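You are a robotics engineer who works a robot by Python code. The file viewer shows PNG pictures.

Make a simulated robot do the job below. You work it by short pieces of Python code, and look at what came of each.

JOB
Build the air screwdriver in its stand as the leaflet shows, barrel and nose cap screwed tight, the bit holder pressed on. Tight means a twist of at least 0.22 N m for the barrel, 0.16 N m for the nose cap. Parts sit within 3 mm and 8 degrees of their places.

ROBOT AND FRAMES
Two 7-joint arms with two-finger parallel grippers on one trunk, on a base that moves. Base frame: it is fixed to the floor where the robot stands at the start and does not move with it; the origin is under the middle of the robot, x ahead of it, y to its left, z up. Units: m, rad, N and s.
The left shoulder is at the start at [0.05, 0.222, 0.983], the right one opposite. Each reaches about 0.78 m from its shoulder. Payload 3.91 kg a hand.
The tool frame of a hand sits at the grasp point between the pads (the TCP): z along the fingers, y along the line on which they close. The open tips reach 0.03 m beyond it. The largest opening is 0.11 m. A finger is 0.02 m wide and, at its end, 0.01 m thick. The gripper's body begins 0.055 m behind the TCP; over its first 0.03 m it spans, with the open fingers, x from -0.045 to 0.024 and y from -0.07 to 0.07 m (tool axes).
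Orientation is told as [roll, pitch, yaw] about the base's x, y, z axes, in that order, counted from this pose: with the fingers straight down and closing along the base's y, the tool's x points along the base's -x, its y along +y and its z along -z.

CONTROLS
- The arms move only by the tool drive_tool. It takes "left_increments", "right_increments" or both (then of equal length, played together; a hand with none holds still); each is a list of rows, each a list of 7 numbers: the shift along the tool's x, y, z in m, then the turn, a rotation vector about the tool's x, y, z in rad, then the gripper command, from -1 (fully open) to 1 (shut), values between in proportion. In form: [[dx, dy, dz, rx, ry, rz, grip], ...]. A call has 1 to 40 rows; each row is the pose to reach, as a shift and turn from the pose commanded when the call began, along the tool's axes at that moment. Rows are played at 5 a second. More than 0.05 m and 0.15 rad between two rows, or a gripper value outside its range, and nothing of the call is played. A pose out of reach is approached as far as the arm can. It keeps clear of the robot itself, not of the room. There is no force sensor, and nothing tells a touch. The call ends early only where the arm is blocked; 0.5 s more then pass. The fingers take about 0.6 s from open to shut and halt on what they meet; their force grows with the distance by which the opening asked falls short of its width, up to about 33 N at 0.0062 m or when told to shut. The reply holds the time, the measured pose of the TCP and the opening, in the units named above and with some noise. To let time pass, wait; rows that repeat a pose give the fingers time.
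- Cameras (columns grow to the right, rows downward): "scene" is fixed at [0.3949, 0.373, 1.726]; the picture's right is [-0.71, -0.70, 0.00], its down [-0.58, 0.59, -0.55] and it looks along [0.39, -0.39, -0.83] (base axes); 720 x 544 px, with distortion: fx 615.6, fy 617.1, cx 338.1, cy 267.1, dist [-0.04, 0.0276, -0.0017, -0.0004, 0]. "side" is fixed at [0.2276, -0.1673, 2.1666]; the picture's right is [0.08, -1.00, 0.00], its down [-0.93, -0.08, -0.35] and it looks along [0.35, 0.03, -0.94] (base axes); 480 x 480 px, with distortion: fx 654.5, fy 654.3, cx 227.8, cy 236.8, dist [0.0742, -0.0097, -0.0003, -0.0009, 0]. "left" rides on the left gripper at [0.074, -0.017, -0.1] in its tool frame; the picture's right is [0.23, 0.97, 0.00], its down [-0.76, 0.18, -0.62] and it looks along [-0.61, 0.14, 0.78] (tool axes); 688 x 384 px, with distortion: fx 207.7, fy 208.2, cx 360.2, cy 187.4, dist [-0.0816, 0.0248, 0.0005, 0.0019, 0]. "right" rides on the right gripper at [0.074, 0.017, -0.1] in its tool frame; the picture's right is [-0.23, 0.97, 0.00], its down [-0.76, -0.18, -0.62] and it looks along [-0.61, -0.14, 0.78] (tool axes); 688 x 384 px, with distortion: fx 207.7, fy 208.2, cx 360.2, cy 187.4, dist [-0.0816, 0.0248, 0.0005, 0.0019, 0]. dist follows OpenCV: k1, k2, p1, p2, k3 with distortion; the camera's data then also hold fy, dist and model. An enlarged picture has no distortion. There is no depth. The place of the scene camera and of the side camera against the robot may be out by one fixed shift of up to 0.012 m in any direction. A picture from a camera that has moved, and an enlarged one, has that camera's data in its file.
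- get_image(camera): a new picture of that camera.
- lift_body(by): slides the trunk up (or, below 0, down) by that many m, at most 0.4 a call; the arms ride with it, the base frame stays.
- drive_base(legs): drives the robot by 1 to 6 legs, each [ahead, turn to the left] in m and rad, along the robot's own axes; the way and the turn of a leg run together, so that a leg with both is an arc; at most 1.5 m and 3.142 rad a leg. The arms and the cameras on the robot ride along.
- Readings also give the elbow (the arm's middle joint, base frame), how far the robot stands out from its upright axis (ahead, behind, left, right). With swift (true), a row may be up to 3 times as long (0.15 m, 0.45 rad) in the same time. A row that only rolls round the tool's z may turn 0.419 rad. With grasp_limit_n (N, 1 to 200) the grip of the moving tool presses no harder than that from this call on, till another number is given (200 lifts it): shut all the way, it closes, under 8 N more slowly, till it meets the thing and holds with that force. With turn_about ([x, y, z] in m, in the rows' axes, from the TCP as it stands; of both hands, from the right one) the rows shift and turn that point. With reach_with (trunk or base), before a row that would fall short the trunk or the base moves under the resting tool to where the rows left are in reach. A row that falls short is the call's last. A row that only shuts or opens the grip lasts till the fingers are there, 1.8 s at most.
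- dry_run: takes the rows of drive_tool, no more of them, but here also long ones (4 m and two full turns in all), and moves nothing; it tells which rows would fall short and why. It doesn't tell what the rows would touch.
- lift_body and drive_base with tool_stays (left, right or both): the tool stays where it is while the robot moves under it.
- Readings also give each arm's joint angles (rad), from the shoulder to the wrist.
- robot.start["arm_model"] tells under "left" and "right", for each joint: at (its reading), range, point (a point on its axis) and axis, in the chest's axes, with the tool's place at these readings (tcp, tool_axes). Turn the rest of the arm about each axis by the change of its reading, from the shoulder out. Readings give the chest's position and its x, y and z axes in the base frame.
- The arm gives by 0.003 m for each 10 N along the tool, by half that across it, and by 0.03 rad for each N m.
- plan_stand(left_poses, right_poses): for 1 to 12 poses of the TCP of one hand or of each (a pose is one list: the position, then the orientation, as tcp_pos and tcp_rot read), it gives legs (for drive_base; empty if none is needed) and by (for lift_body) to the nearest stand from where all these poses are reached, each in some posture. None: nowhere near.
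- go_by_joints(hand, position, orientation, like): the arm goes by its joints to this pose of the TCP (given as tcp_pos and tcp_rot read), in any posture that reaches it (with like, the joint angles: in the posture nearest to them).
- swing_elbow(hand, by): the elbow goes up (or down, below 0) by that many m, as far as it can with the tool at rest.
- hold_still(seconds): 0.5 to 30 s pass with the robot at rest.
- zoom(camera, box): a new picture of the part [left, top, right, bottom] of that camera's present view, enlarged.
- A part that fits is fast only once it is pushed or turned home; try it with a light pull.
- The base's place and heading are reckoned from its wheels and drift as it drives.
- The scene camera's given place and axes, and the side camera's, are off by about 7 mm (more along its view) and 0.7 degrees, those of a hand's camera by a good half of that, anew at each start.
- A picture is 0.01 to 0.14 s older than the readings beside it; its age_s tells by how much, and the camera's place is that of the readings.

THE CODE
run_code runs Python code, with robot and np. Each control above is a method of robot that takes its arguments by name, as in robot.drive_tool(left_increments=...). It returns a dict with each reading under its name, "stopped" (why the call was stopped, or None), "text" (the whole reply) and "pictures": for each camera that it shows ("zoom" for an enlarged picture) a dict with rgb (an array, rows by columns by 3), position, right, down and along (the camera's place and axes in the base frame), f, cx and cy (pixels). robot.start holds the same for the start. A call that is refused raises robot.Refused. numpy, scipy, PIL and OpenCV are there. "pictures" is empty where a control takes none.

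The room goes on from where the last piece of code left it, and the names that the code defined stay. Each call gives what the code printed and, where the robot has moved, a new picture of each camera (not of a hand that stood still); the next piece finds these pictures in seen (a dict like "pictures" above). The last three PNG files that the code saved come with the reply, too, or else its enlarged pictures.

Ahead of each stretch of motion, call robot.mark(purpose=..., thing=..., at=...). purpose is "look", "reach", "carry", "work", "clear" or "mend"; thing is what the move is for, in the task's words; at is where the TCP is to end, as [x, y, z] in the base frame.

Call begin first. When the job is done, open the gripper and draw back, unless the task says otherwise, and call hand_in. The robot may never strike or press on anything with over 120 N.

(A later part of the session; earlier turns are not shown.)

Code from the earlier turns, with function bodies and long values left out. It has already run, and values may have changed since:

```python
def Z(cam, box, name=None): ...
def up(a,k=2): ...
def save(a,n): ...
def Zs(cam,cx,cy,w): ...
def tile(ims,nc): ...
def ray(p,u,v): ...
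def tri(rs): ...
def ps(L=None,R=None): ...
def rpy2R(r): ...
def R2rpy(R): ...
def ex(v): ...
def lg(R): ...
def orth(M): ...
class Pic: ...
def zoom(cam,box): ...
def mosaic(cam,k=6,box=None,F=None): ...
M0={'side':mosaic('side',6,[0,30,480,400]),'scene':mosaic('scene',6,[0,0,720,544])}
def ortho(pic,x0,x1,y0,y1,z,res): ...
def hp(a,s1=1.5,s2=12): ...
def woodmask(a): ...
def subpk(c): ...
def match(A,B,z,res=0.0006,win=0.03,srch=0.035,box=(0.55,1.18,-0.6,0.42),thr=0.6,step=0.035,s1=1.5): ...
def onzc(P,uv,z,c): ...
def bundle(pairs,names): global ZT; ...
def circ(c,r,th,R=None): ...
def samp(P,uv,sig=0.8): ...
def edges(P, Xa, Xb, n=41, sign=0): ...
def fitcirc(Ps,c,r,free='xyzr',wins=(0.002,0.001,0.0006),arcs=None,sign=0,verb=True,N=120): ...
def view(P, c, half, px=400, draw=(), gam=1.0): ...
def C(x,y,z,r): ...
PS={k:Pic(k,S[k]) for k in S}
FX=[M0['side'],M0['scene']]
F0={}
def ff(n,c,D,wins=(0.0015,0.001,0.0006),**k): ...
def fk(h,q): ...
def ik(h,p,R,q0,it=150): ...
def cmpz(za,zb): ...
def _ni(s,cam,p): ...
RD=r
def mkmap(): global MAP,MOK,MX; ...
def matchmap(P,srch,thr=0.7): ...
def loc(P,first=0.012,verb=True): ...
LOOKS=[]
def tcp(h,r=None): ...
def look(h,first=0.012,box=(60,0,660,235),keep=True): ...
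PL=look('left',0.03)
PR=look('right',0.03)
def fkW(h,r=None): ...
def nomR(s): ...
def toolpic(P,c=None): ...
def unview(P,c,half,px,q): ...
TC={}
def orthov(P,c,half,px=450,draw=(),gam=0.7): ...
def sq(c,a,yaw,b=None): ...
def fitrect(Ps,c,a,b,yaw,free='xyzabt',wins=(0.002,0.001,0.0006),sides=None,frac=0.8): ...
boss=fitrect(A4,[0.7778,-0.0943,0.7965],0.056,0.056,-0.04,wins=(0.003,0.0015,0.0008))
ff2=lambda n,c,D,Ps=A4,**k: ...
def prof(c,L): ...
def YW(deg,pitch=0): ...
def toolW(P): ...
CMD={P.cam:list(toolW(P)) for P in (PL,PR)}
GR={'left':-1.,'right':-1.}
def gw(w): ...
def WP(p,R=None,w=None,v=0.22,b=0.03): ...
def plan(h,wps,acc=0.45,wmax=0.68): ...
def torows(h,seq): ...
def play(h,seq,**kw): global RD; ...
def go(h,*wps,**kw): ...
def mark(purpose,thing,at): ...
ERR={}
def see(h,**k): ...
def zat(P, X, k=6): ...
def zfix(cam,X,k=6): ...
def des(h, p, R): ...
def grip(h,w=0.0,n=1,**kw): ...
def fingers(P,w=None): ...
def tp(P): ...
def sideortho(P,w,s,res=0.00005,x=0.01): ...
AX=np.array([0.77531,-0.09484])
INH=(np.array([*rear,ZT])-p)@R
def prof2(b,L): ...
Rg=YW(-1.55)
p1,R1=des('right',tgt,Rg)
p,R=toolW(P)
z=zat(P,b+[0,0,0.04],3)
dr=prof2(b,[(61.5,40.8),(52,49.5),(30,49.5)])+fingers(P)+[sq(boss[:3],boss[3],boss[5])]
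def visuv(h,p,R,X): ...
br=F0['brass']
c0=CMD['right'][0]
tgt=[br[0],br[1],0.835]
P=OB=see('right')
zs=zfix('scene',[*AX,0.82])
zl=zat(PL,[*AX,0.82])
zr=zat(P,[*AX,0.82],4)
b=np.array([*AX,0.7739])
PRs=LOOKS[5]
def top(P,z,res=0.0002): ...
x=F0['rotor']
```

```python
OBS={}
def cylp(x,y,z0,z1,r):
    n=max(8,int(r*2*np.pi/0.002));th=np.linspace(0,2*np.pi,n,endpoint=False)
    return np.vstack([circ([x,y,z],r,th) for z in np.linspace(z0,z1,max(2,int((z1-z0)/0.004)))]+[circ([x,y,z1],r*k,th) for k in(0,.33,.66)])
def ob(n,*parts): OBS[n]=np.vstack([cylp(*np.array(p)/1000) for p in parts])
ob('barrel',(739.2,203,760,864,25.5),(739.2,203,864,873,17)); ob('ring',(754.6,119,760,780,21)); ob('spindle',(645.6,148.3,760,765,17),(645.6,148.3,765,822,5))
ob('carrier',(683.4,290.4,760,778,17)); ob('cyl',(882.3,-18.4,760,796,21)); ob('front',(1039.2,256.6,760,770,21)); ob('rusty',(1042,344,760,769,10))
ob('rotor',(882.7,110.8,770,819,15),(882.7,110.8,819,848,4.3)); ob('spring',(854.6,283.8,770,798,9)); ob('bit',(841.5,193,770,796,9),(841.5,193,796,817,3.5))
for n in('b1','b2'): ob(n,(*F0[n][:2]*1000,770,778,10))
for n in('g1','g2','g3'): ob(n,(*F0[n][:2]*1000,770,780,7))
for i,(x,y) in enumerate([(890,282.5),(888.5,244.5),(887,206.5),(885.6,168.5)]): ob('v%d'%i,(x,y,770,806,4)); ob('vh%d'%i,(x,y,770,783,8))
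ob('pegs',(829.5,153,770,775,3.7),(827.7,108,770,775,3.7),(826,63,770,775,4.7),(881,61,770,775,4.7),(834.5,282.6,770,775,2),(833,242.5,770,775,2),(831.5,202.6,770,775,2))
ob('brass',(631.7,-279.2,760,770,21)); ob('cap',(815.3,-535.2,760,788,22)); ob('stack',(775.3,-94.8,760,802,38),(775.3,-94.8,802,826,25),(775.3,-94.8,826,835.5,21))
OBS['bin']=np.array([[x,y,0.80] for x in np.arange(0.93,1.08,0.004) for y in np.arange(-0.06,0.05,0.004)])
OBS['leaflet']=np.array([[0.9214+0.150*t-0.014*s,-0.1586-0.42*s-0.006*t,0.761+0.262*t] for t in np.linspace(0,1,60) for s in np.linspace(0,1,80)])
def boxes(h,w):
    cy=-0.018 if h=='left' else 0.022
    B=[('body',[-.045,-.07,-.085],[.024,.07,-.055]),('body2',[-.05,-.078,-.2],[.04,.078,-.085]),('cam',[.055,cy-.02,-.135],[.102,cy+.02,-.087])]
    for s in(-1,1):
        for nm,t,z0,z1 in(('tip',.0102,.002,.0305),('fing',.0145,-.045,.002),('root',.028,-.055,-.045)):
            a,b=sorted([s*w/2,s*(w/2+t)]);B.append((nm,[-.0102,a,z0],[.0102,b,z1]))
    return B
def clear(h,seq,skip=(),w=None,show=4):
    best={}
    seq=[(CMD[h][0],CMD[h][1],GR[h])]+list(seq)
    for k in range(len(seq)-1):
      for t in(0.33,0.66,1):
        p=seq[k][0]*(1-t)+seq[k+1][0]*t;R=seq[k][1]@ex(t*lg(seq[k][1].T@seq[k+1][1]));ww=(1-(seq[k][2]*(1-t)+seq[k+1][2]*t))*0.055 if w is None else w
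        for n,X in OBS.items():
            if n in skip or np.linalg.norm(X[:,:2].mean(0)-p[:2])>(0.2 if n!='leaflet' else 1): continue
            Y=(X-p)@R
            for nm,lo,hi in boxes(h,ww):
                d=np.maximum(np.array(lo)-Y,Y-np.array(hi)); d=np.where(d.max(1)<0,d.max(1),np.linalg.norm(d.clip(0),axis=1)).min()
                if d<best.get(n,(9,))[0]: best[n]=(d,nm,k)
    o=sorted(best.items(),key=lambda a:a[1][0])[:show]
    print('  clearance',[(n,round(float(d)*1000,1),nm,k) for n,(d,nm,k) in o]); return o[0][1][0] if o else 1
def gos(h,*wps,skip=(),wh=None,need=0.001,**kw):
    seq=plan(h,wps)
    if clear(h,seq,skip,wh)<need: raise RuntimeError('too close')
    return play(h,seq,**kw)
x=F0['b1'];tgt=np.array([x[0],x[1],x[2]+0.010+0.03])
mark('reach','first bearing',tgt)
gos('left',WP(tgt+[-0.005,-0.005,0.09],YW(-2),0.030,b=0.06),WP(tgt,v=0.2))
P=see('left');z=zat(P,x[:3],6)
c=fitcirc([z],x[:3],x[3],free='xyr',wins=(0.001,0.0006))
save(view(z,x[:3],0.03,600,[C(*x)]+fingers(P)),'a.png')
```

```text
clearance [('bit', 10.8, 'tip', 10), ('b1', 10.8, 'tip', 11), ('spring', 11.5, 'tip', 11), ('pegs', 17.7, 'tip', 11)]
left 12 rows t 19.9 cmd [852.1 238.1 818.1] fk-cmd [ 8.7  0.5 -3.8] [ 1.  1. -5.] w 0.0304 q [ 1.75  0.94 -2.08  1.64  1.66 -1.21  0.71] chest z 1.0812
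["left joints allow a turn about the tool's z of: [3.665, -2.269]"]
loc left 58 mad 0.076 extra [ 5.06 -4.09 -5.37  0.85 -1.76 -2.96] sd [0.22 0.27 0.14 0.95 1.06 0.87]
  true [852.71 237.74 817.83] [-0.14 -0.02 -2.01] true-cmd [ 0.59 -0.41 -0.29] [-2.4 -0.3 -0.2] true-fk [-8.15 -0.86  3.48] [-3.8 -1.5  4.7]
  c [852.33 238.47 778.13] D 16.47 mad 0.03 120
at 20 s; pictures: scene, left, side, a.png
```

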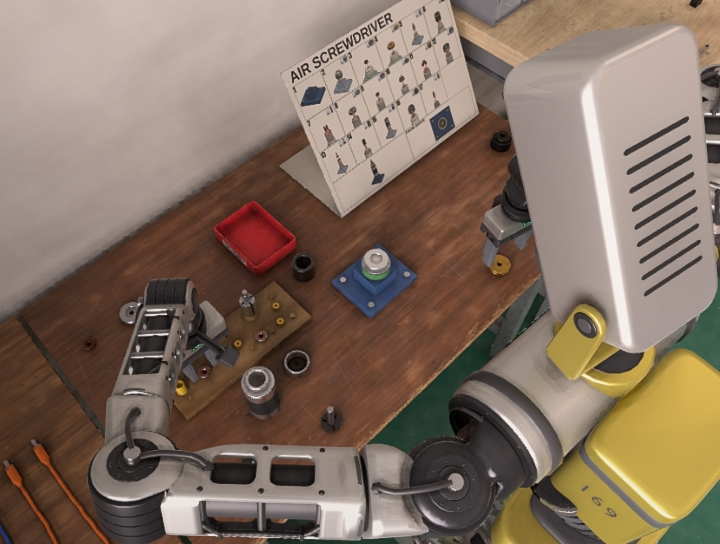

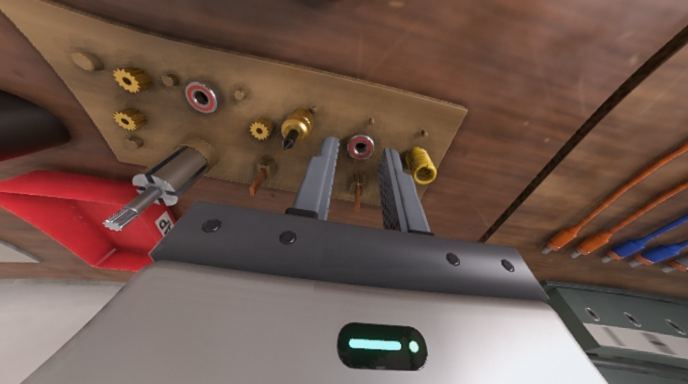

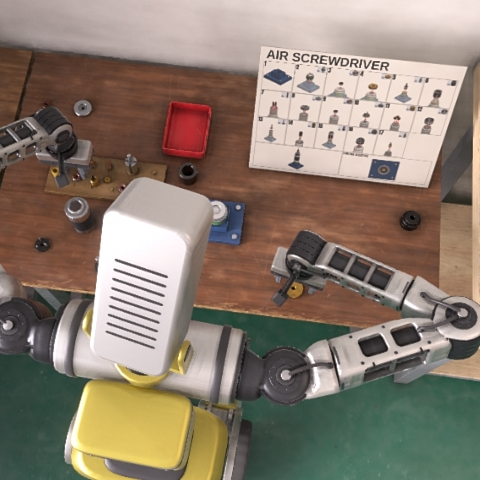

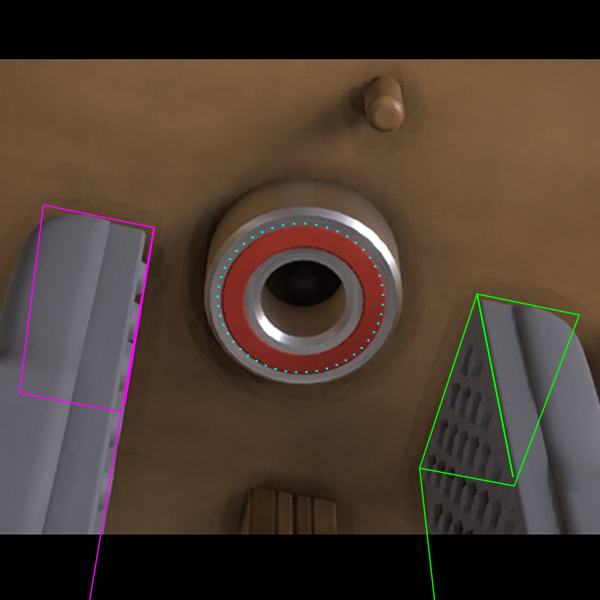

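```python
def inhand(P,X):
    p,R=toolW(P); v=(np.asarray(X)-p)@R; print('  in hand',(v*1000).round(2)); return v
p,R=des('left',[c[0],c[1],0.7781-0.005+0.03],YW(-2))
gos('left',WP(p,v=0.06),skip=['b1'])
grip('left',0,grasp_limit_n=12)
P=see('left');z=zat(P,x[:3],6)
c=fitcirc([z],x[:3],x[3],free='xyr',wins=(0.0015,0.001,0.0005)); INH=inhand(P,c[:3])
save(view(z,x[:3],0.025,500,[C(*c)]+fingers(P)),'a.png')
```

```text
clearance [('spring', 7.3, 'fing', 1), ('bit', 9.4, 'fing', 1), ('pegs', 12.6, 'tip', 1), ('barrel', 17.4, 'cam', 1)]
left 2 rows t 20.7 cmd [851.7 238.9 803.4] fk-cmd [ 8.4  0.7 -3.5] [ 2.  0. -7.] w 0.0304 q [ 1.72  0.94 -2.09  1.63  1.64 -1.18  0.71] chest z 1.0812
["left joints allow a turn about the tool's z of: [3.665, -2.269]"]
left 1 rows t 22.2 cmd [851.7 238.9 803.4] fk-cmd [ 8.9  1.2 -3.4] [ 3. -0. -5.] w 0.0197 q [ 1.72  0.94 -2.09  1.62  1.64 -1.18  0.71] chest z 1.0812
["left joints allow a turn about the tool's z of: [3.665, -2.269]"]
loc left 54 mad 0.075 extra [ 5.19 -5.78 -4.71 -0.7  -0.34 -2.79] sd [0.18 0.25 0.14 0.92 0.98 0.85]
  true [852.09 238.84 803.04] [-0.06 -0.07 -2.01] true-cmd [ 0.34 -0.03 -0.35] [-1.  -1.3 -0.2] true-fk [-8.58 -1.24  3.07] [-3.6 -1.1  4.9]
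  c [852.21 238.85 778.13] D 16.46 mad 0.023 120
  in hand [-0.09  0.03 24.91]
at 22 s; pictures: scene, left, side, a.png
```

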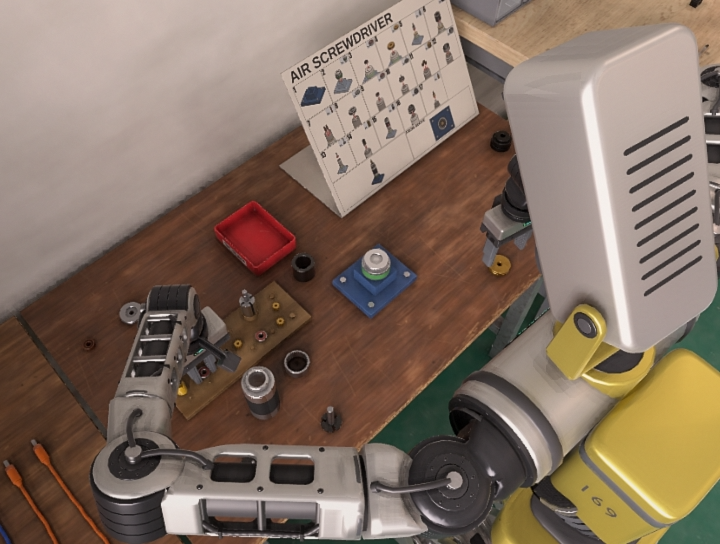

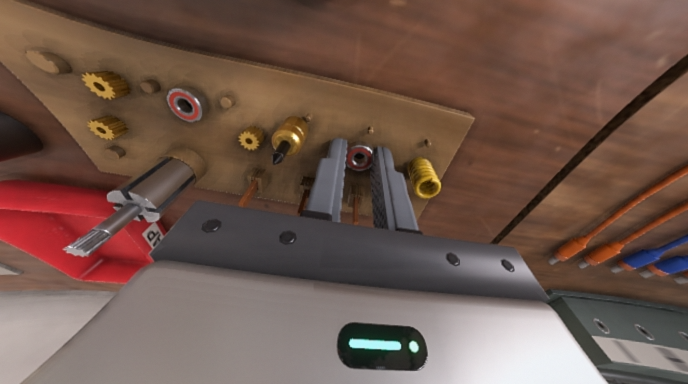

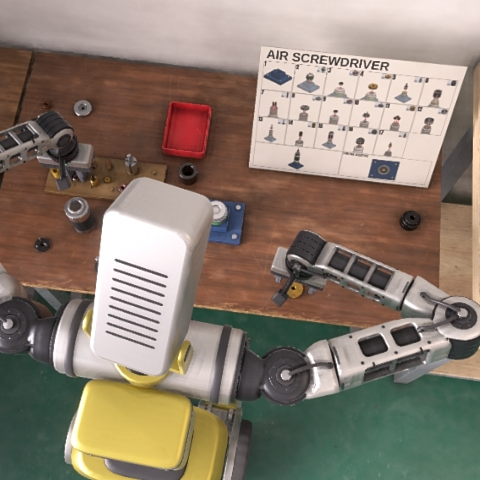

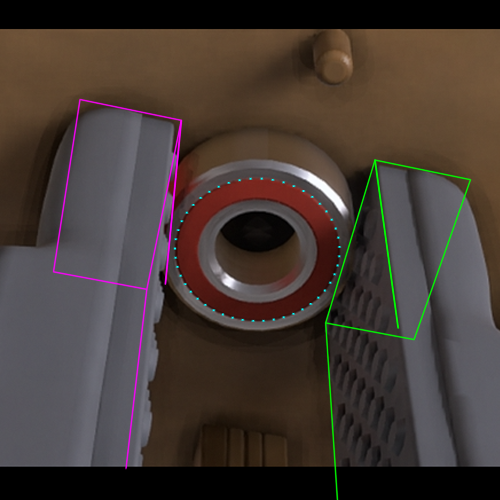

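```python
AX=np.array([0.7754,-0.0949]); RED=0.01647/2
def over(h,X,R,inh=None): return des(h,np.asarray(X)-R@(INH if inh is None else inh),R)
ERR['left']=(np.zeros(3),np.zeros(3))
p1,R1=over('left',[*AX,0.8355+0.004+0.008],YW(-2));c0=CMD['left'][0]
mark('carry','first bearing',p1-[0,0,0.007])
gos('left',WP(c0+[0,0,0.088],v=0.18,b=0.04),WP(p1+[0,0,0.022],R1,b=0.02),WP(p1,v=0.08),skip=['b1'],wh=0.02);del OBS['b1']
P=see('left');p,R=toolW(P);b=p+R@INH
z=zat(P,b,5);zr=zat(OB,b,4);zs=zfix('scene',b)
c=fitcirc([z],b,RED,free='xyz',wins=(0.001,0.0005));inhand(P,c[:3])
dr=[C(*b,RED),C(*(b-[0,0,0.0075]),0.00995),C(*AX,0.8355,0.0113),C(*AX,0.8355,0.0204)]+fingers(P)
save(tile([view(Q,b-[0,0,0.008],0.026,500,dr) for Q in (z,zr,zs)],3),'a.png');print(b)
```

```text
clearance [('stack', 6.4, 'tip', 12), ('pegs', 9.2, 'tip', 0), ('spring', 13.1, 'fing', 0), ('bit', 15.2, 'fing', 0)]
left 13 rows t 25.2 cmd [775.3 -94.9 872.4] fk-cmd [ 6.2 -1.8 -3.6] [ 2.  1. -4.] w 0.0197 q [ 1.78  0.1  -1.9   1.53  1.8  -1.28  1.43] chest z 1.0827
["left joints allow a turn about the tool's z of: [4.363, -1.571]"]
loc left 198 mad 0.05 extra [ 3.66 -4.05 -2.46 -0.56  2.36 -1.71] sd [0.03 0.04 0.02 0.16 0.09 0.04]
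  true [774.74 -96.67 871.12] [ 0.14  0.01 -1.97] true-cmd [-0.57 -1.74 -1.29] [2.4 0.1 0.5] true-fk [-6.72  0.02  2.26] [ 0.7 -1.4  4.6]
  c [774.89 -96.56 846.22] D 16.47 mad 0.03 120
  in hand [-0.15  0.06 24.9 ]
[ 0.7748 -0.0966  0.8462]
at 25 s; pictures: scene, left, side, a.png
```

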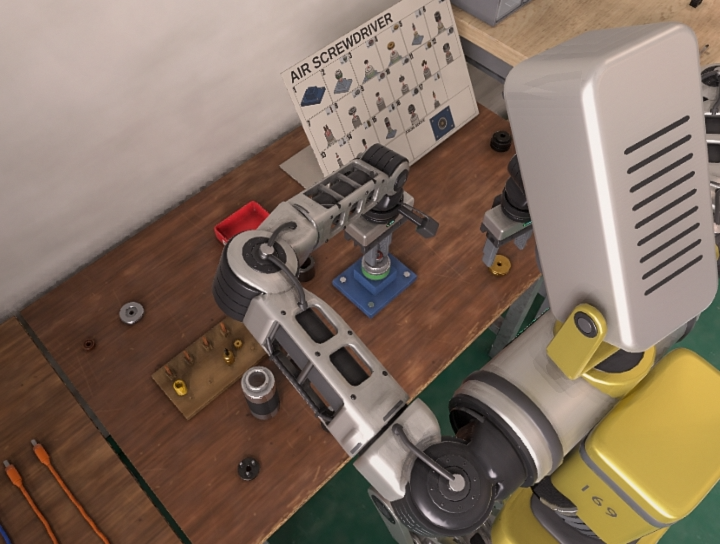

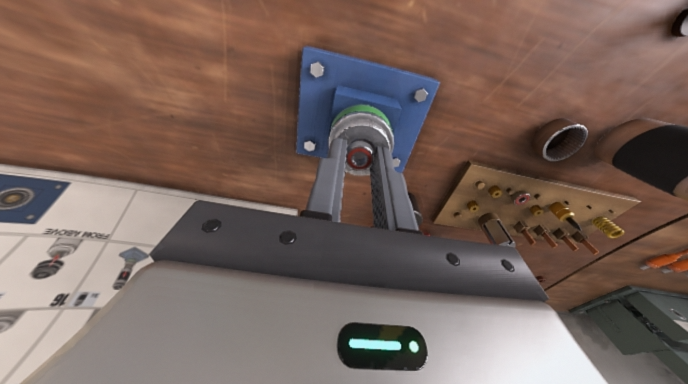

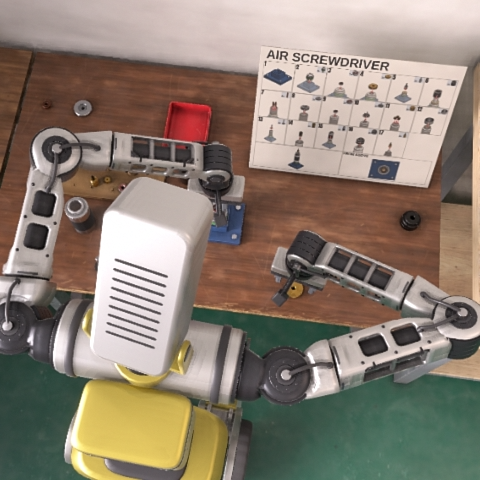

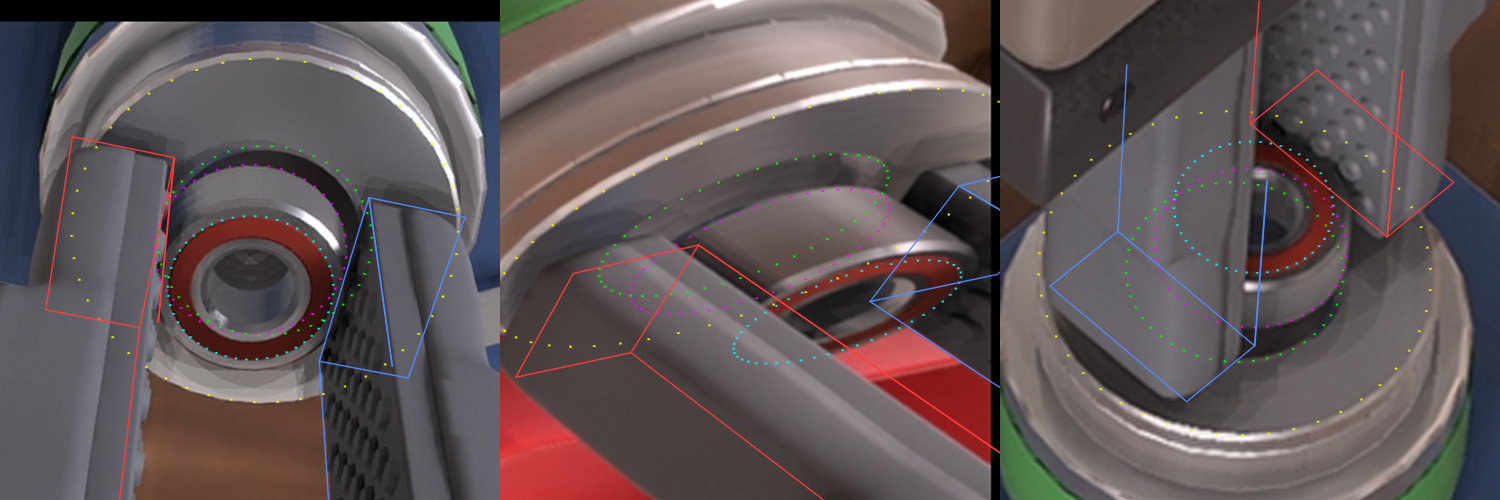

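```python
INH=inhand(P,c[:3])
def cur(h): return ex(ERR[h][1])@CMD[h][1]
p1,R1=over('left',[*AX,0.8410],cur('left'))
go('left',WP(p1+[0,0,0.0045],v=0.02,b=0.001),WP(p1,v=0.02))
P=see('left');p,R=toolW(P);b=p+R@INH
z=zat(P,b,5);zr=zat(OB,b,4)
c=fitcirc([z],b,RED,free='xyz',wins=(0.001,0.0005));inhand(P,c[:3])
dr=[C(*b,RED),C(*AX,0.8355,0.0113),C(*AX,0.8355,0.0204)]
save(tile([view(Q,b-[0,0,0.004],0.022,450,dr) for Q in (z,zr)],2),'a.png')
```

```text
in hand [-0.15  0.06 24.9 ]
left 2 rows t 25.8 cmd [775.8 -93.3 867.2] fk-cmd [ 5.8 -2.1 -0.4] [ 2. -2. -6.] w 0.0197 q [ 1.77  0.1  -1.9   1.53  1.79 -1.28  1.43] chest z 1.0828
["left joints allow a turn about the tool's z of: [4.363, -1.571]"]
loc left 194 mad 0.051 extra [ 4.26 -3.22 -1.63  1.26  1.   -1.4 ] sd [0.03 0.04 0.02 0.17 0.09 0.05]
  true [774.9  -95.05 868.66] [ 0.   -0.   -2.01] true-cmd [-0.92 -1.77  1.47] [ 0.  -0.1 -0.2] true-fk [-6.73  0.31  1.85] [-1.7  1.9  6. ]
  c [775.07 -94.99 843.78] D 16.47 mad 0.033 120
  in hand [-0.17  0.06 24.88]
at 26 s; pictures: scene, side, a.png
```

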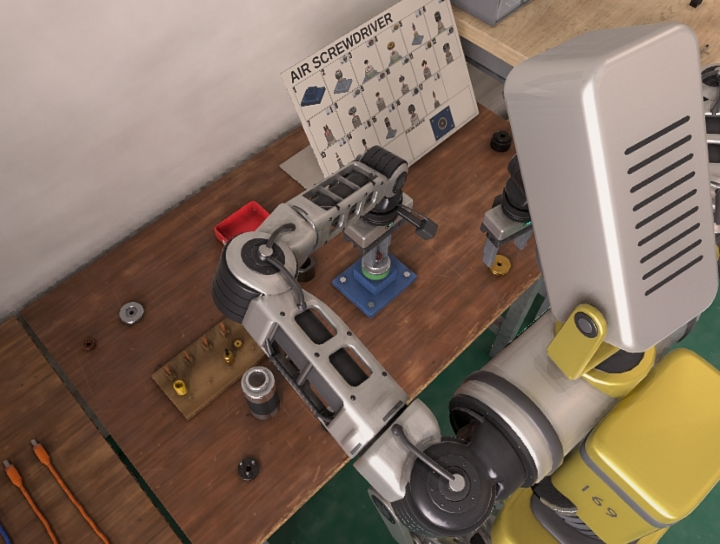

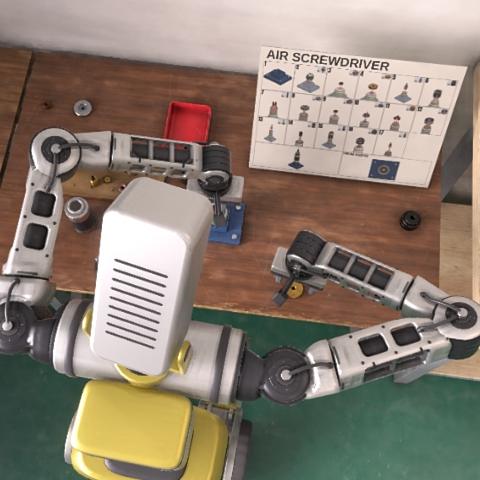

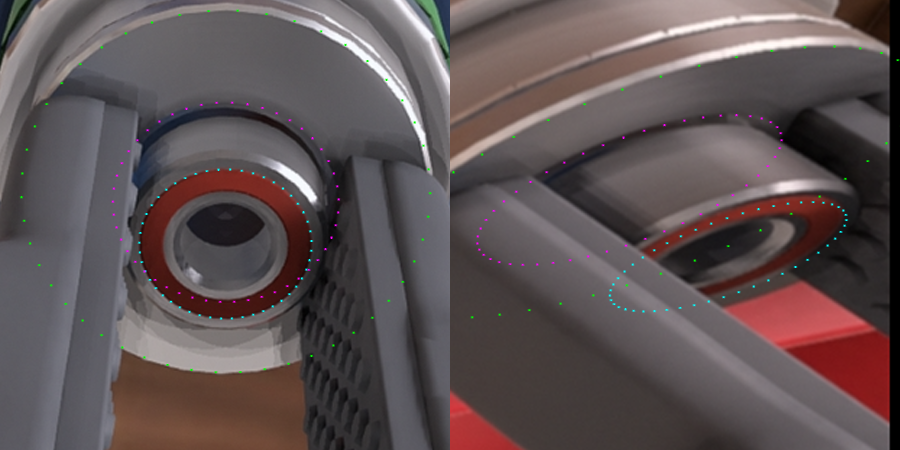

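```python
c0=CMD['left'][0]+[0.00035,0.0001,0]
play('left',[(c0,CMD['left'][1],1.0)]*2)
P=see('left');p,R=toolW(P);b=p+R@INH
z=zat(P,b,5);zr=zat(OB,b,4)
c=fitcirc([z],b,RED,free='xyz',wins=(0.001,0.0005));inhand(P,c[:3])
dr=[C(*b,RED),C(*AX,0.8355,0.0113),C(*AX,0.8355,0.0204)]
save(tile([view(Q,b-[0,0,0.004],0.022,450,dr) for Q in (z,zr)],2),'a.png')
```

```text
left 2 rows t 26.3 cmd [776.2 -93.2 867.2] fk-cmd [ 5.3 -2.2 -0.6] [-0.  1. -6.] w 0.0197 q [ 1.77  0.1  -1.9   1.53  1.79 -1.28  1.42] chest z 1.0827
["left joints allow a turn about the tool's z of: [4.363, -1.571]"]
loc left 196 mad 0.054 extra [ 4.12 -3.24 -1.69  1.03  1.31 -1.28] sd [0.03 0.04 0.02 0.19 0.1  0.05]
  true [775.05 -95.05 868.7 ] [-0.01  0.07 -2.04] true-cmd [-1.11 -1.88  1.51] [-0.2  1.2 -0.7] true-fk [-6.38  0.36  2.1 ] [0.2 0.1 5.7]
  c [775.23 -95.01 843.75] D 16.47 mad 0.029 120
  in hand [-0.2   0.06 24.94]
at 26 s; pictures: scene, side, a.png
```

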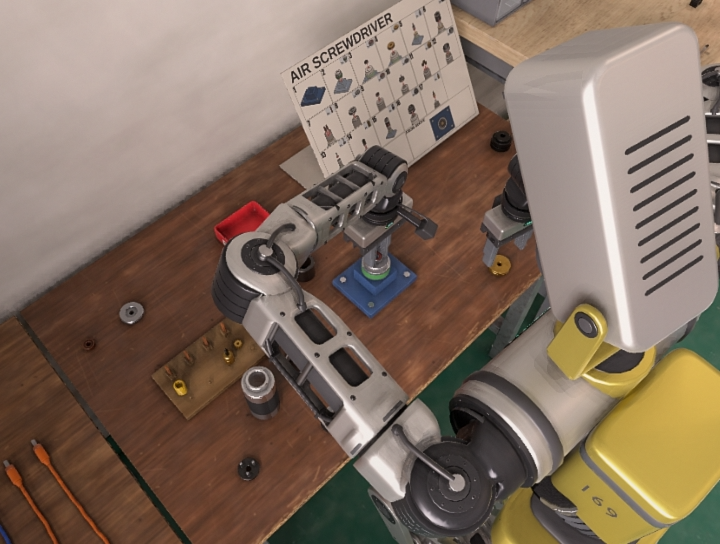

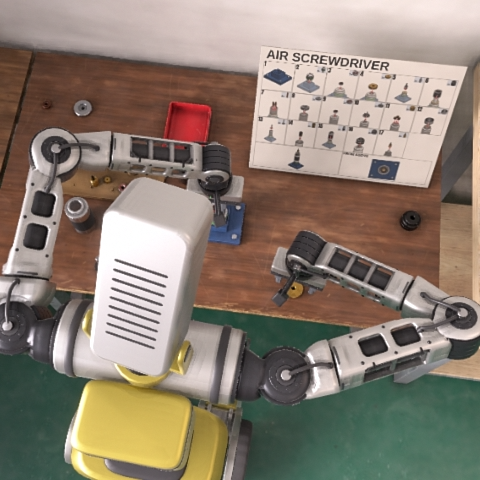

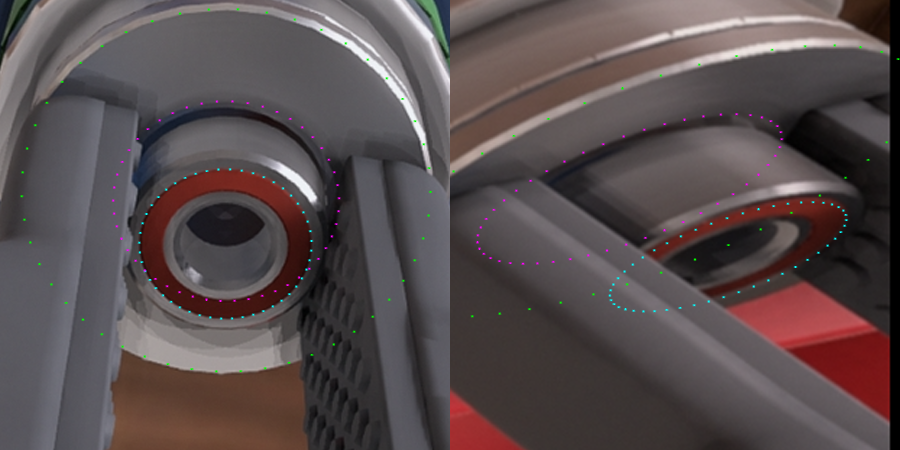

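```python
z6=zat(P,b-[0,0,0.004],6); zr6=zat(OB,b-[0,0,0.006],6)
print('outer near',end='');fitcirc([z],[*AX,0.8355],0.0204,free='xyr',wins=(0.0008,0.0005),arcs=(130,235,-25,25))
print('mouth near',end='');fitcirc([z6],[*AX,0.8355],0.0113,free='xy',wins=(0.0006,0.0004),arcs=(110,230))
print('mouth obs',end='');fitcirc([z6,zr6],[*AX,0.8355],0.0113,free='xyz',wins=(0.0006,0.0004),arcs=[(110,230),(130,215)])
save(np.hstack([view(z6,b-[0,0,0.004],0.017,700,[],0.6),view(zr6,b-[0,0,0.006],0.017,700,[C(*(c[:3]-[0,0,0.008]),0.0094),C(*AX,0.8355,0.0113)],0.6)]),'a.png')
Q=LOOKS[5]
save(np.hstack([view(q,[*AX,0.8355],0.015,500,[C(*AX,0.8345,0.0103),C(*AX,0.8315,0.0103)],0.8) for q in (OB,zl)]),'b.png')
```

```text
outer near  c [775.64 -95.1  835.5 ] D 40.83 mad 0.04 117
mouth near  c [776.04 -94.74 835.5 ] D 22.6 mad 0.066 109
mouth obs  c [776.09 -94.64 835.29] D 22.6 mad 0.083 215
at 26 s; pictures: a.png, b.png
```

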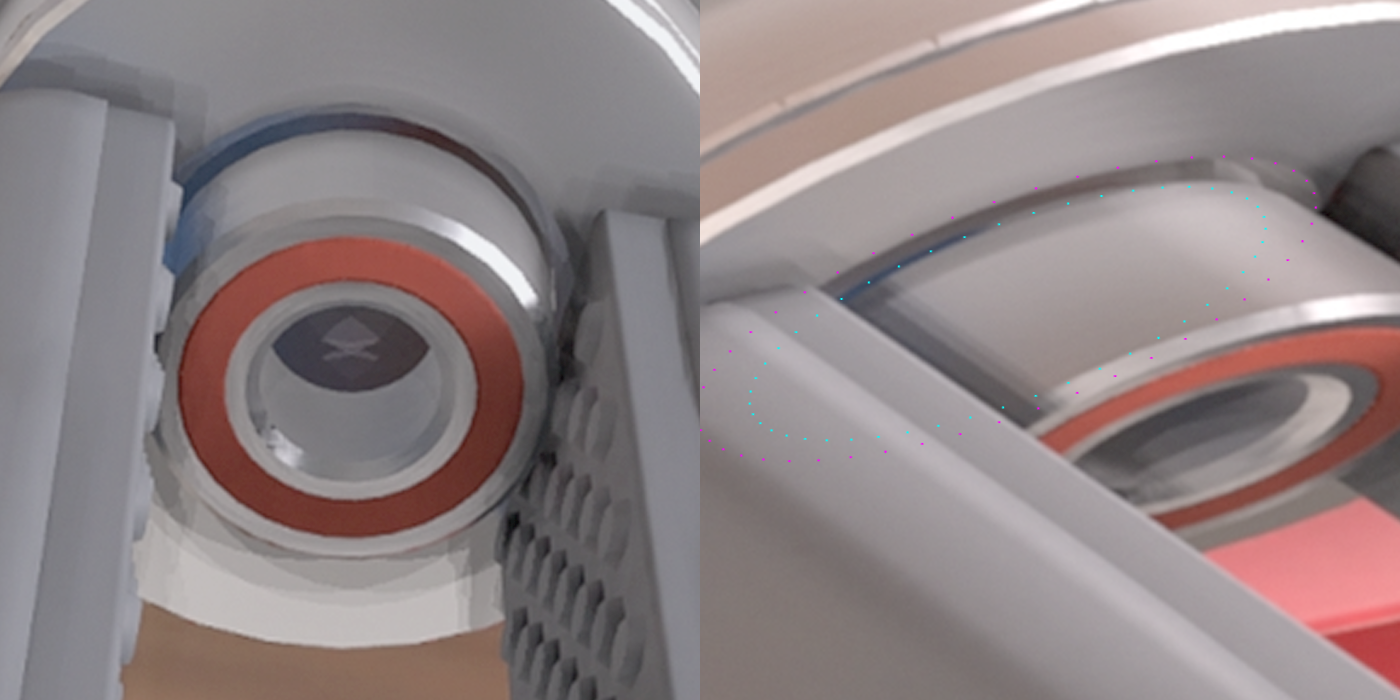

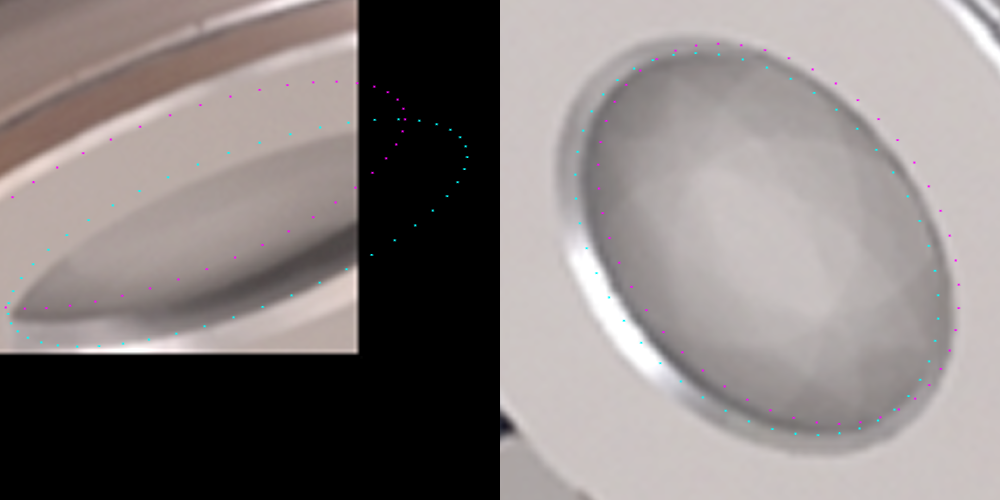

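```python
AX=np.array([0.7756,-0.0950])
c0=CMD['left'][0]+[0.0005,0.0,-0.0015]
play('left',[(c0,CMD['left'][1],1.0)]*2)
def chk_bearing():
    global P,b,c,z
    P=see('left');p,R=toolW(P);b=p+R@INH
    z=zat(P,b,5)
    c=fitcirc([z],b,RED,free='xyz',wins=(0.001,0.0005));inhand(P,c[:3])
chk_bearing()
print('outer',end='');fitcirc([z],[*AX,0.8355],0.0204,free='xy',wins=(0.0008,0.0005),arcs=(130,235,-25,25))
zr=zat(OB,b,4)
dr=[C(*b,RED),C(*AX,0.8355,0.0113),C(*AX,0.8355,0.0204)]
save(tile([view(Q,b-[0,0,0.004],0.022,450,dr) for Q in (z,zr)],2),'a.png')
```

```text
left 2 rows t 26.8 cmd [776.7 -93.2 865.7] fk-cmd [ 4.7 -2.1  1.1] [-0.  1. -6.] w 0.0197 q [ 1.77  0.1  -1.9   1.53  1.79 -1.28  1.42] chest z 1.0828
["left joints allow a turn about the tool's z of: [4.363, -1.571]"]
loc left 196 mad 0.048 extra [ 4.13 -3.29 -1.68  1.08  1.34 -1.28] sd [0.03 0.04 0.02 0.16 0.09 0.04]
  true [775.04 -95.02 868.67] [-0.05  0.06 -2.04] true-cmd [-1.63 -1.84  2.98] [-0.8  1.  -0.7] true-fk [-6.35  0.27  1.89] [-0.4  0.1  5.5]
  c [775.2  -94.99 843.76] D 16.47 mad 0.029 120
  in hand [-0.19  0.06 24.91]
outer  c [775.62 -95.09 835.5 ] D 40.8 mad 0.035 115
at 27 s; pictures: scene, side, a.png
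```

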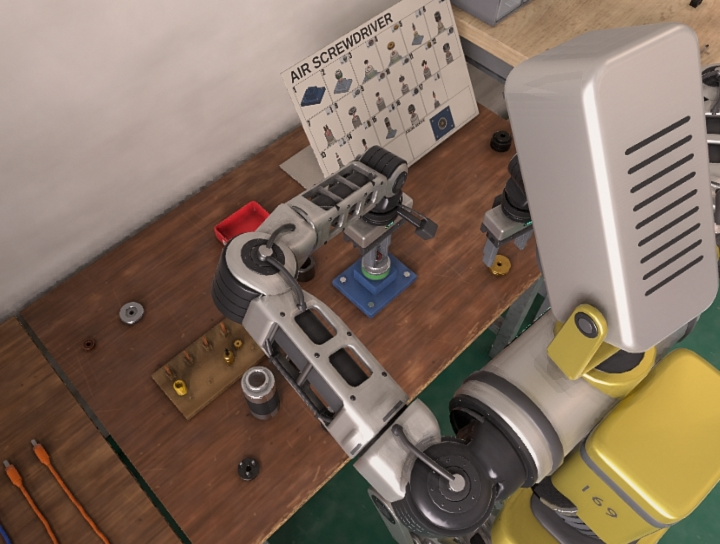

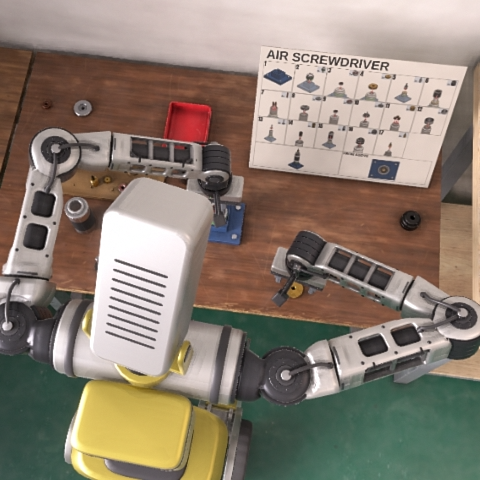

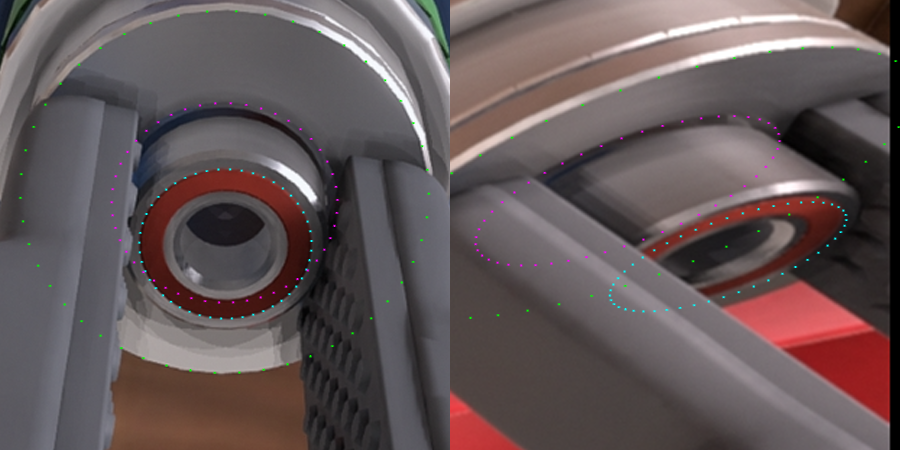

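```python
mark('mend','first bearing',[*AX,0.866])
c0=np.array([0.7763,-0.0933,0.8705])
play('left',[(c0,CMD['left'][1],1.0)]*2)
chk_bearing()
print('outer',end='');fitcirc([z],[*AX,0.8355],0.0204,free='xy',wins=(0.0008,0.0005),arcs=(130,235,-25,25))
save(np.zeros((8,8,3),np.uint8),'a.png')
```

```text
left 2 rows t 27.3 cmd [776.3 -93.3 870.5] fk-cmd [ 6.3 -1.1 -2.8] [ 2.  0. -7.] w 0.0197 q [ 1.77  0.1  -1.9   1.53  1.79 -1.28  1.42] chest z 1.0826
["left joints allow a turn about the tool's z of: [4.363, -1.571]"]
loc left 194 mad 0.05 extra [ 4.53 -3.74 -2.93  0.09  1.68 -1.32] sd [0.03 0.04 0.02 0.16 0.09 0.04]
  true [775.83 -94.26 869.39] [ 0.08  0.07 -2.01] true-cmd [-0.47 -0.96 -1.11] [ 1.5  1.2 -0.1] true-fk [-6.78  0.09  1.69] [-0.5  1.   6.6]
  c [775.97 -94.18 844.5 ] D 16.47 mad 0.034 120
  in hand [-0.17  0.05 24.89]
outer  c [775.66 -95.05 835.5 ] D 40.8 mad 0.037 112
at 27 s; pictures: scene, side, a.png
```

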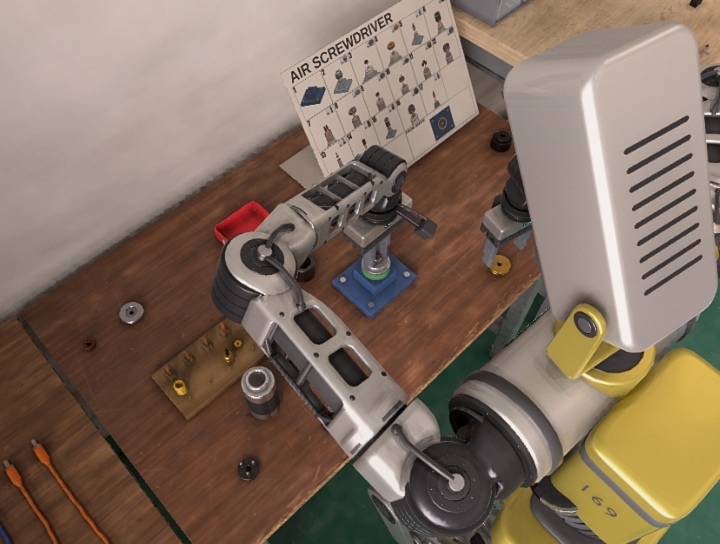

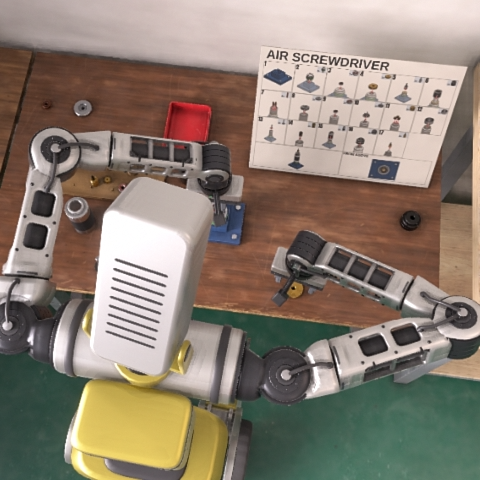

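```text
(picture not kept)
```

```python
AX=np.array([0.77564,-0.09507])
def nudge(h,d,n=2,R=None): return play(h,[(CMD[h][0]+np.array(d)/1000,CMD[h][1] if R is None else R,GR[h])]*n)
nudge('left',[*((AX-c[:2])*1000),-0.3])
chk_bearing()
save(np.zeros((8,8,3),np.uint8),'a.png')
```

```text
left 2 rows t 27.8 cmd [776.  -94.2 870.2] fk-cmd [ 5.6 -1.2 -2.5] [ 1.  0. -6.] w 0.0197 q [ 1.77  0.1  -1.9   1.53  1.79 -1.28  1.43] chest z 1.0827
["left joints allow a turn about the tool's z of: [4.363, -1.571]"]
loc left 197 mad 0.053 extra [ 4.75 -3.55 -2.81  2.07  2.49  0.13] sd [0.03 0.04 0.02 0.17 0.09 0.05]
  true [774.99 -94.9  869.56] [ 0.08  0.02 -2.  ] true-cmd [-0.98 -0.71 -0.64] [1.5 0.3 0. ] true-fk [-6.58  0.5   1.89] [0.8 0.2 5.7]
  c [775.16 -94.82 844.68] D 16.47 mad 0.031 120
  in hand [-0.17  0.05 24.88]
at 28 s; pictures: scene, side, a.png
```

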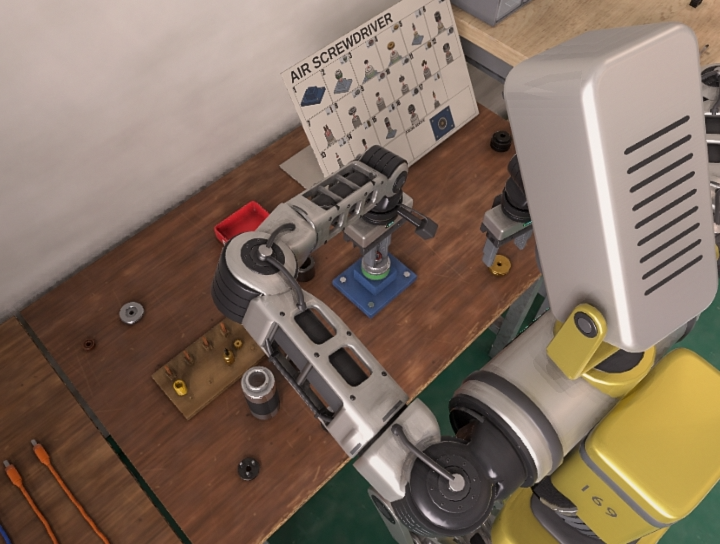

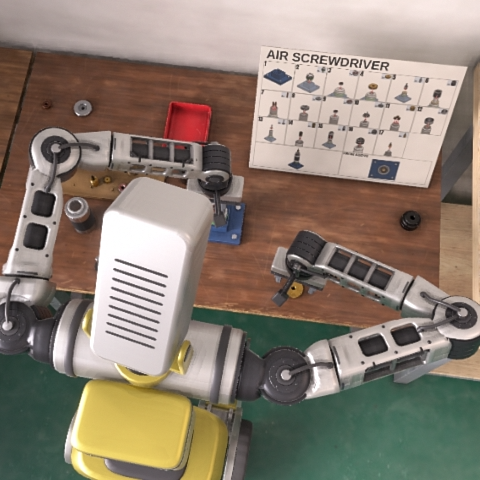

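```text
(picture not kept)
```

```python
print(RD['left_joint angles'])
RD=robot.hold_still(seconds=1.0);print(RD['left_joint angles'],RD['chest position'])
chk_bearing()
for Q in LOOKS[-7:]: print(Q.q,(toolW(Q)[0]*1000).round(2))
save(np.zeros((8,8,3),np.uint8),'a.png')
```

```text
[1.772, 0.103, -1.897, 1.532, 1.792, -1.281, 1.426]
[1.772, 0.103, -1.897, 1.532, 1.792, -1.281, 1.426] [0.3679, -0.0194, 1.0827]
loc left 198 mad 0.053 extra [ 4.66 -3.64 -2.82  1.9   2.51  0.18] sd [0.03 0.04 0.02 0.17 0.09 0.05]
  true [774.93 -95.01 869.52] [ 0.09  0.02 -2.01] true-cmd [-1.04 -0.82 -0.68] [ 1.5  0.3 -0.2] true-fk [-6.74  0.39  1.84] [0.9 0.2 5.4]
  c [775.11 -94.92 844.59] D 16.47 mad 0.033 120
  in hand [-0.19  0.06 24.92]
[ 1.775  0.098 -1.897  1.527  1.798 -1.283  1.426] [774.74 -96.67 871.12]
[ 1.772  0.101 -1.901  1.531  1.791 -1.278  1.426] [774.9  -95.05 868.66]
[ 1.77   0.103 -1.899  1.531  1.792 -1.278  1.424] [775.05 -95.05 868.7 ]
[ 1.77   0.103 -1.899  1.531  1.792 -1.278  1.424] [775.04 -95.02 868.67]
[ 1.772  0.105 -1.897  1.531  1.792 -1.283  1.422] [775.83 -94.26 869.39]
[ 1.772  0.103 -1.897  1.532  1.792 -1.281  1.426] [774.99 -94.9  869.56]
[ 1.772  0.103 -1.897  1.532  1.792 -1.281  1.426] [774.93 -95.01 869.52]
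at 29 s; pictures: scene, side, a.png
```

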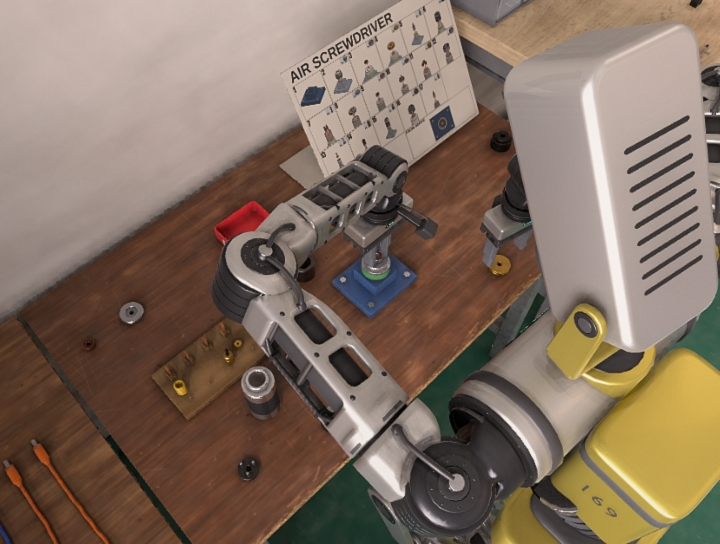

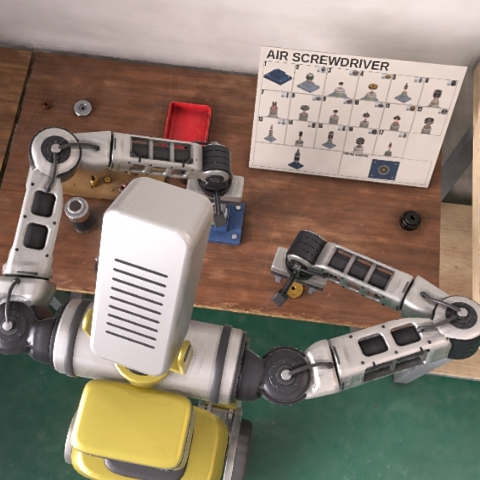

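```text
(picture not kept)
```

```python
d=(AX-c[:2])*1000
c0=CMD['left'][0]+np.r_[d,0]/1000
play('left',[(c0-[0,0,0.0002],CMD['left'][1],1.0),(c0-[0,0,0.0008],CMD['left'][1],1.0),(c0-[0,0,0.0018],CMD['left'][1],1.0),(c0-[0,0,0.0018],CMD['left'][1],1.0)])
chk_bearing()
print('outer',end='');fitcirc([z],[*AX,0.8355],0.0204,free='xy',wins=(0.0008,0.0005),arcs=(130,235,-25,25))
save(np.zeros((8,8,3),np.uint8),'a.png')
```

```text
left 4 rows t 29.9 cmd [776.5 -94.3 868.4] fk-cmd [ 6.2 -1.5 -1.7] [ 0.  1. -3.] w 0.0197 q [ 1.77  0.1  -1.9   1.52  1.79 -1.28  1.42] chest z 1.0828
["left joints allow a turn about the tool's z of: [4.363, -1.571]"]
loc left 194 mad 0.048 extra [ 3.96 -3.01 -2.15  1.29  1.59 -2.12] sd [0.03 0.04 0.02 0.16 0.09 0.04]
  true [775.78 -95.66 868.7 ] [ 0.06  0.01 -2.  ] true-cmd [-0.72 -1.32  0.3 ] [ 1.1  0.1 -0. ] true-fk [-6.93  0.17  2.  ] [ 1.  -0.8  3.3]
  c [775.95 -95.59 843.8 ] D 16.47 mad 0.034 120
  in hand [-0.17  0.05 24.9 ]
outer  c [775.69 -95.09 835.5 ] D 40.8 mad 0.049 114
at 30 s; pictures: scene, side, a.png
```

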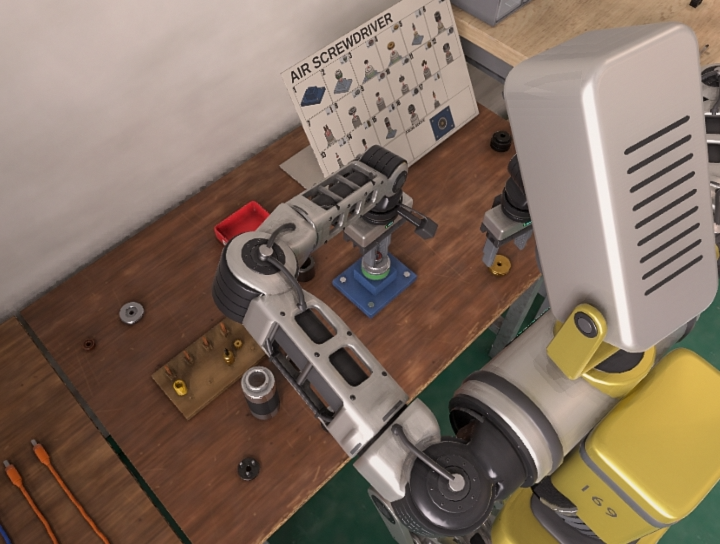

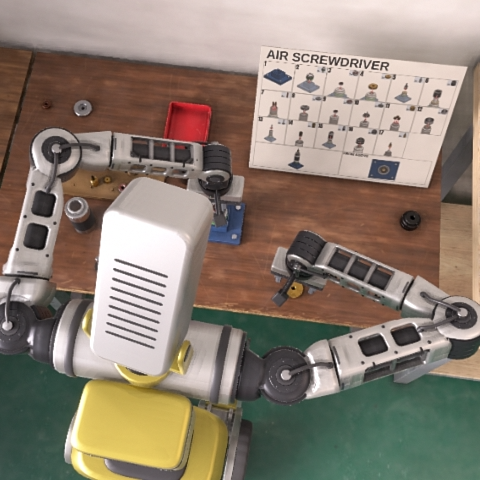

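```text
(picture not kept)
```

```python
d=np.r_[AX-c[:2],0];d/=np.linalg.norm(d);c0=CMD['left'][0].copy()
play('left',[(c0+d*s/1000,CMD['left'][1],1.0) for s in(0.4,0.8,1.1,1.1)])
chk_bearing()
print('outer',end='');fitcirc([z],[*AX,0.8355],0.0204,free='xy',wins=(0.0008,0.0005),arcs=(130,235,-25,25))
save(np.zeros((8,8,3),np.uint8),'a.png')
```

```text
left 4 rows t 30.7 cmd [775.9 -93.4 868.4] fk-cmd [ 5.8 -2.3 -1.4] [-1. -1. -6.] w 0.0197 q [ 1.77  0.1  -1.9   1.53  1.79 -1.28  1.43] chest z 1.0827
["left joints allow a turn about the tool's z of: [4.363, -1.571]"]
loc left 198 mad 0.056 extra [ 4.73 -3.07 -2.36  0.4   1.24 -2.16] sd [0.03 0.04 0.02 0.18 0.1  0.05]
  true [775.15 -95.31 868.67] [-0.03 -0.04 -2.02] true-cmd [-0.78 -1.91  0.27] [-0.6 -0.7 -0.3] true-fk [-6.6   0.37  1.69] [0.3 0.3 6.2]
  c [775.36 -95.28 843.76] D 16.47 mad 0.033 120
  in hand [-0.19  0.06 24.91]
outer  c [775.47 -94.95 835.5 ] D 40.8 mad 0.044 119
at 31 s; pictures: scene, side, a.png
```

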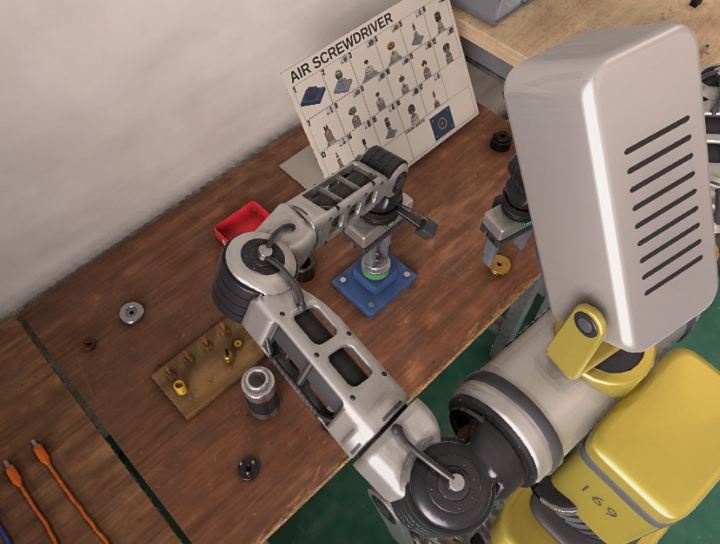

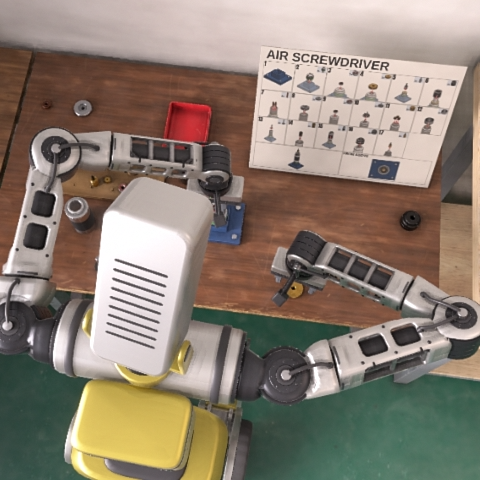

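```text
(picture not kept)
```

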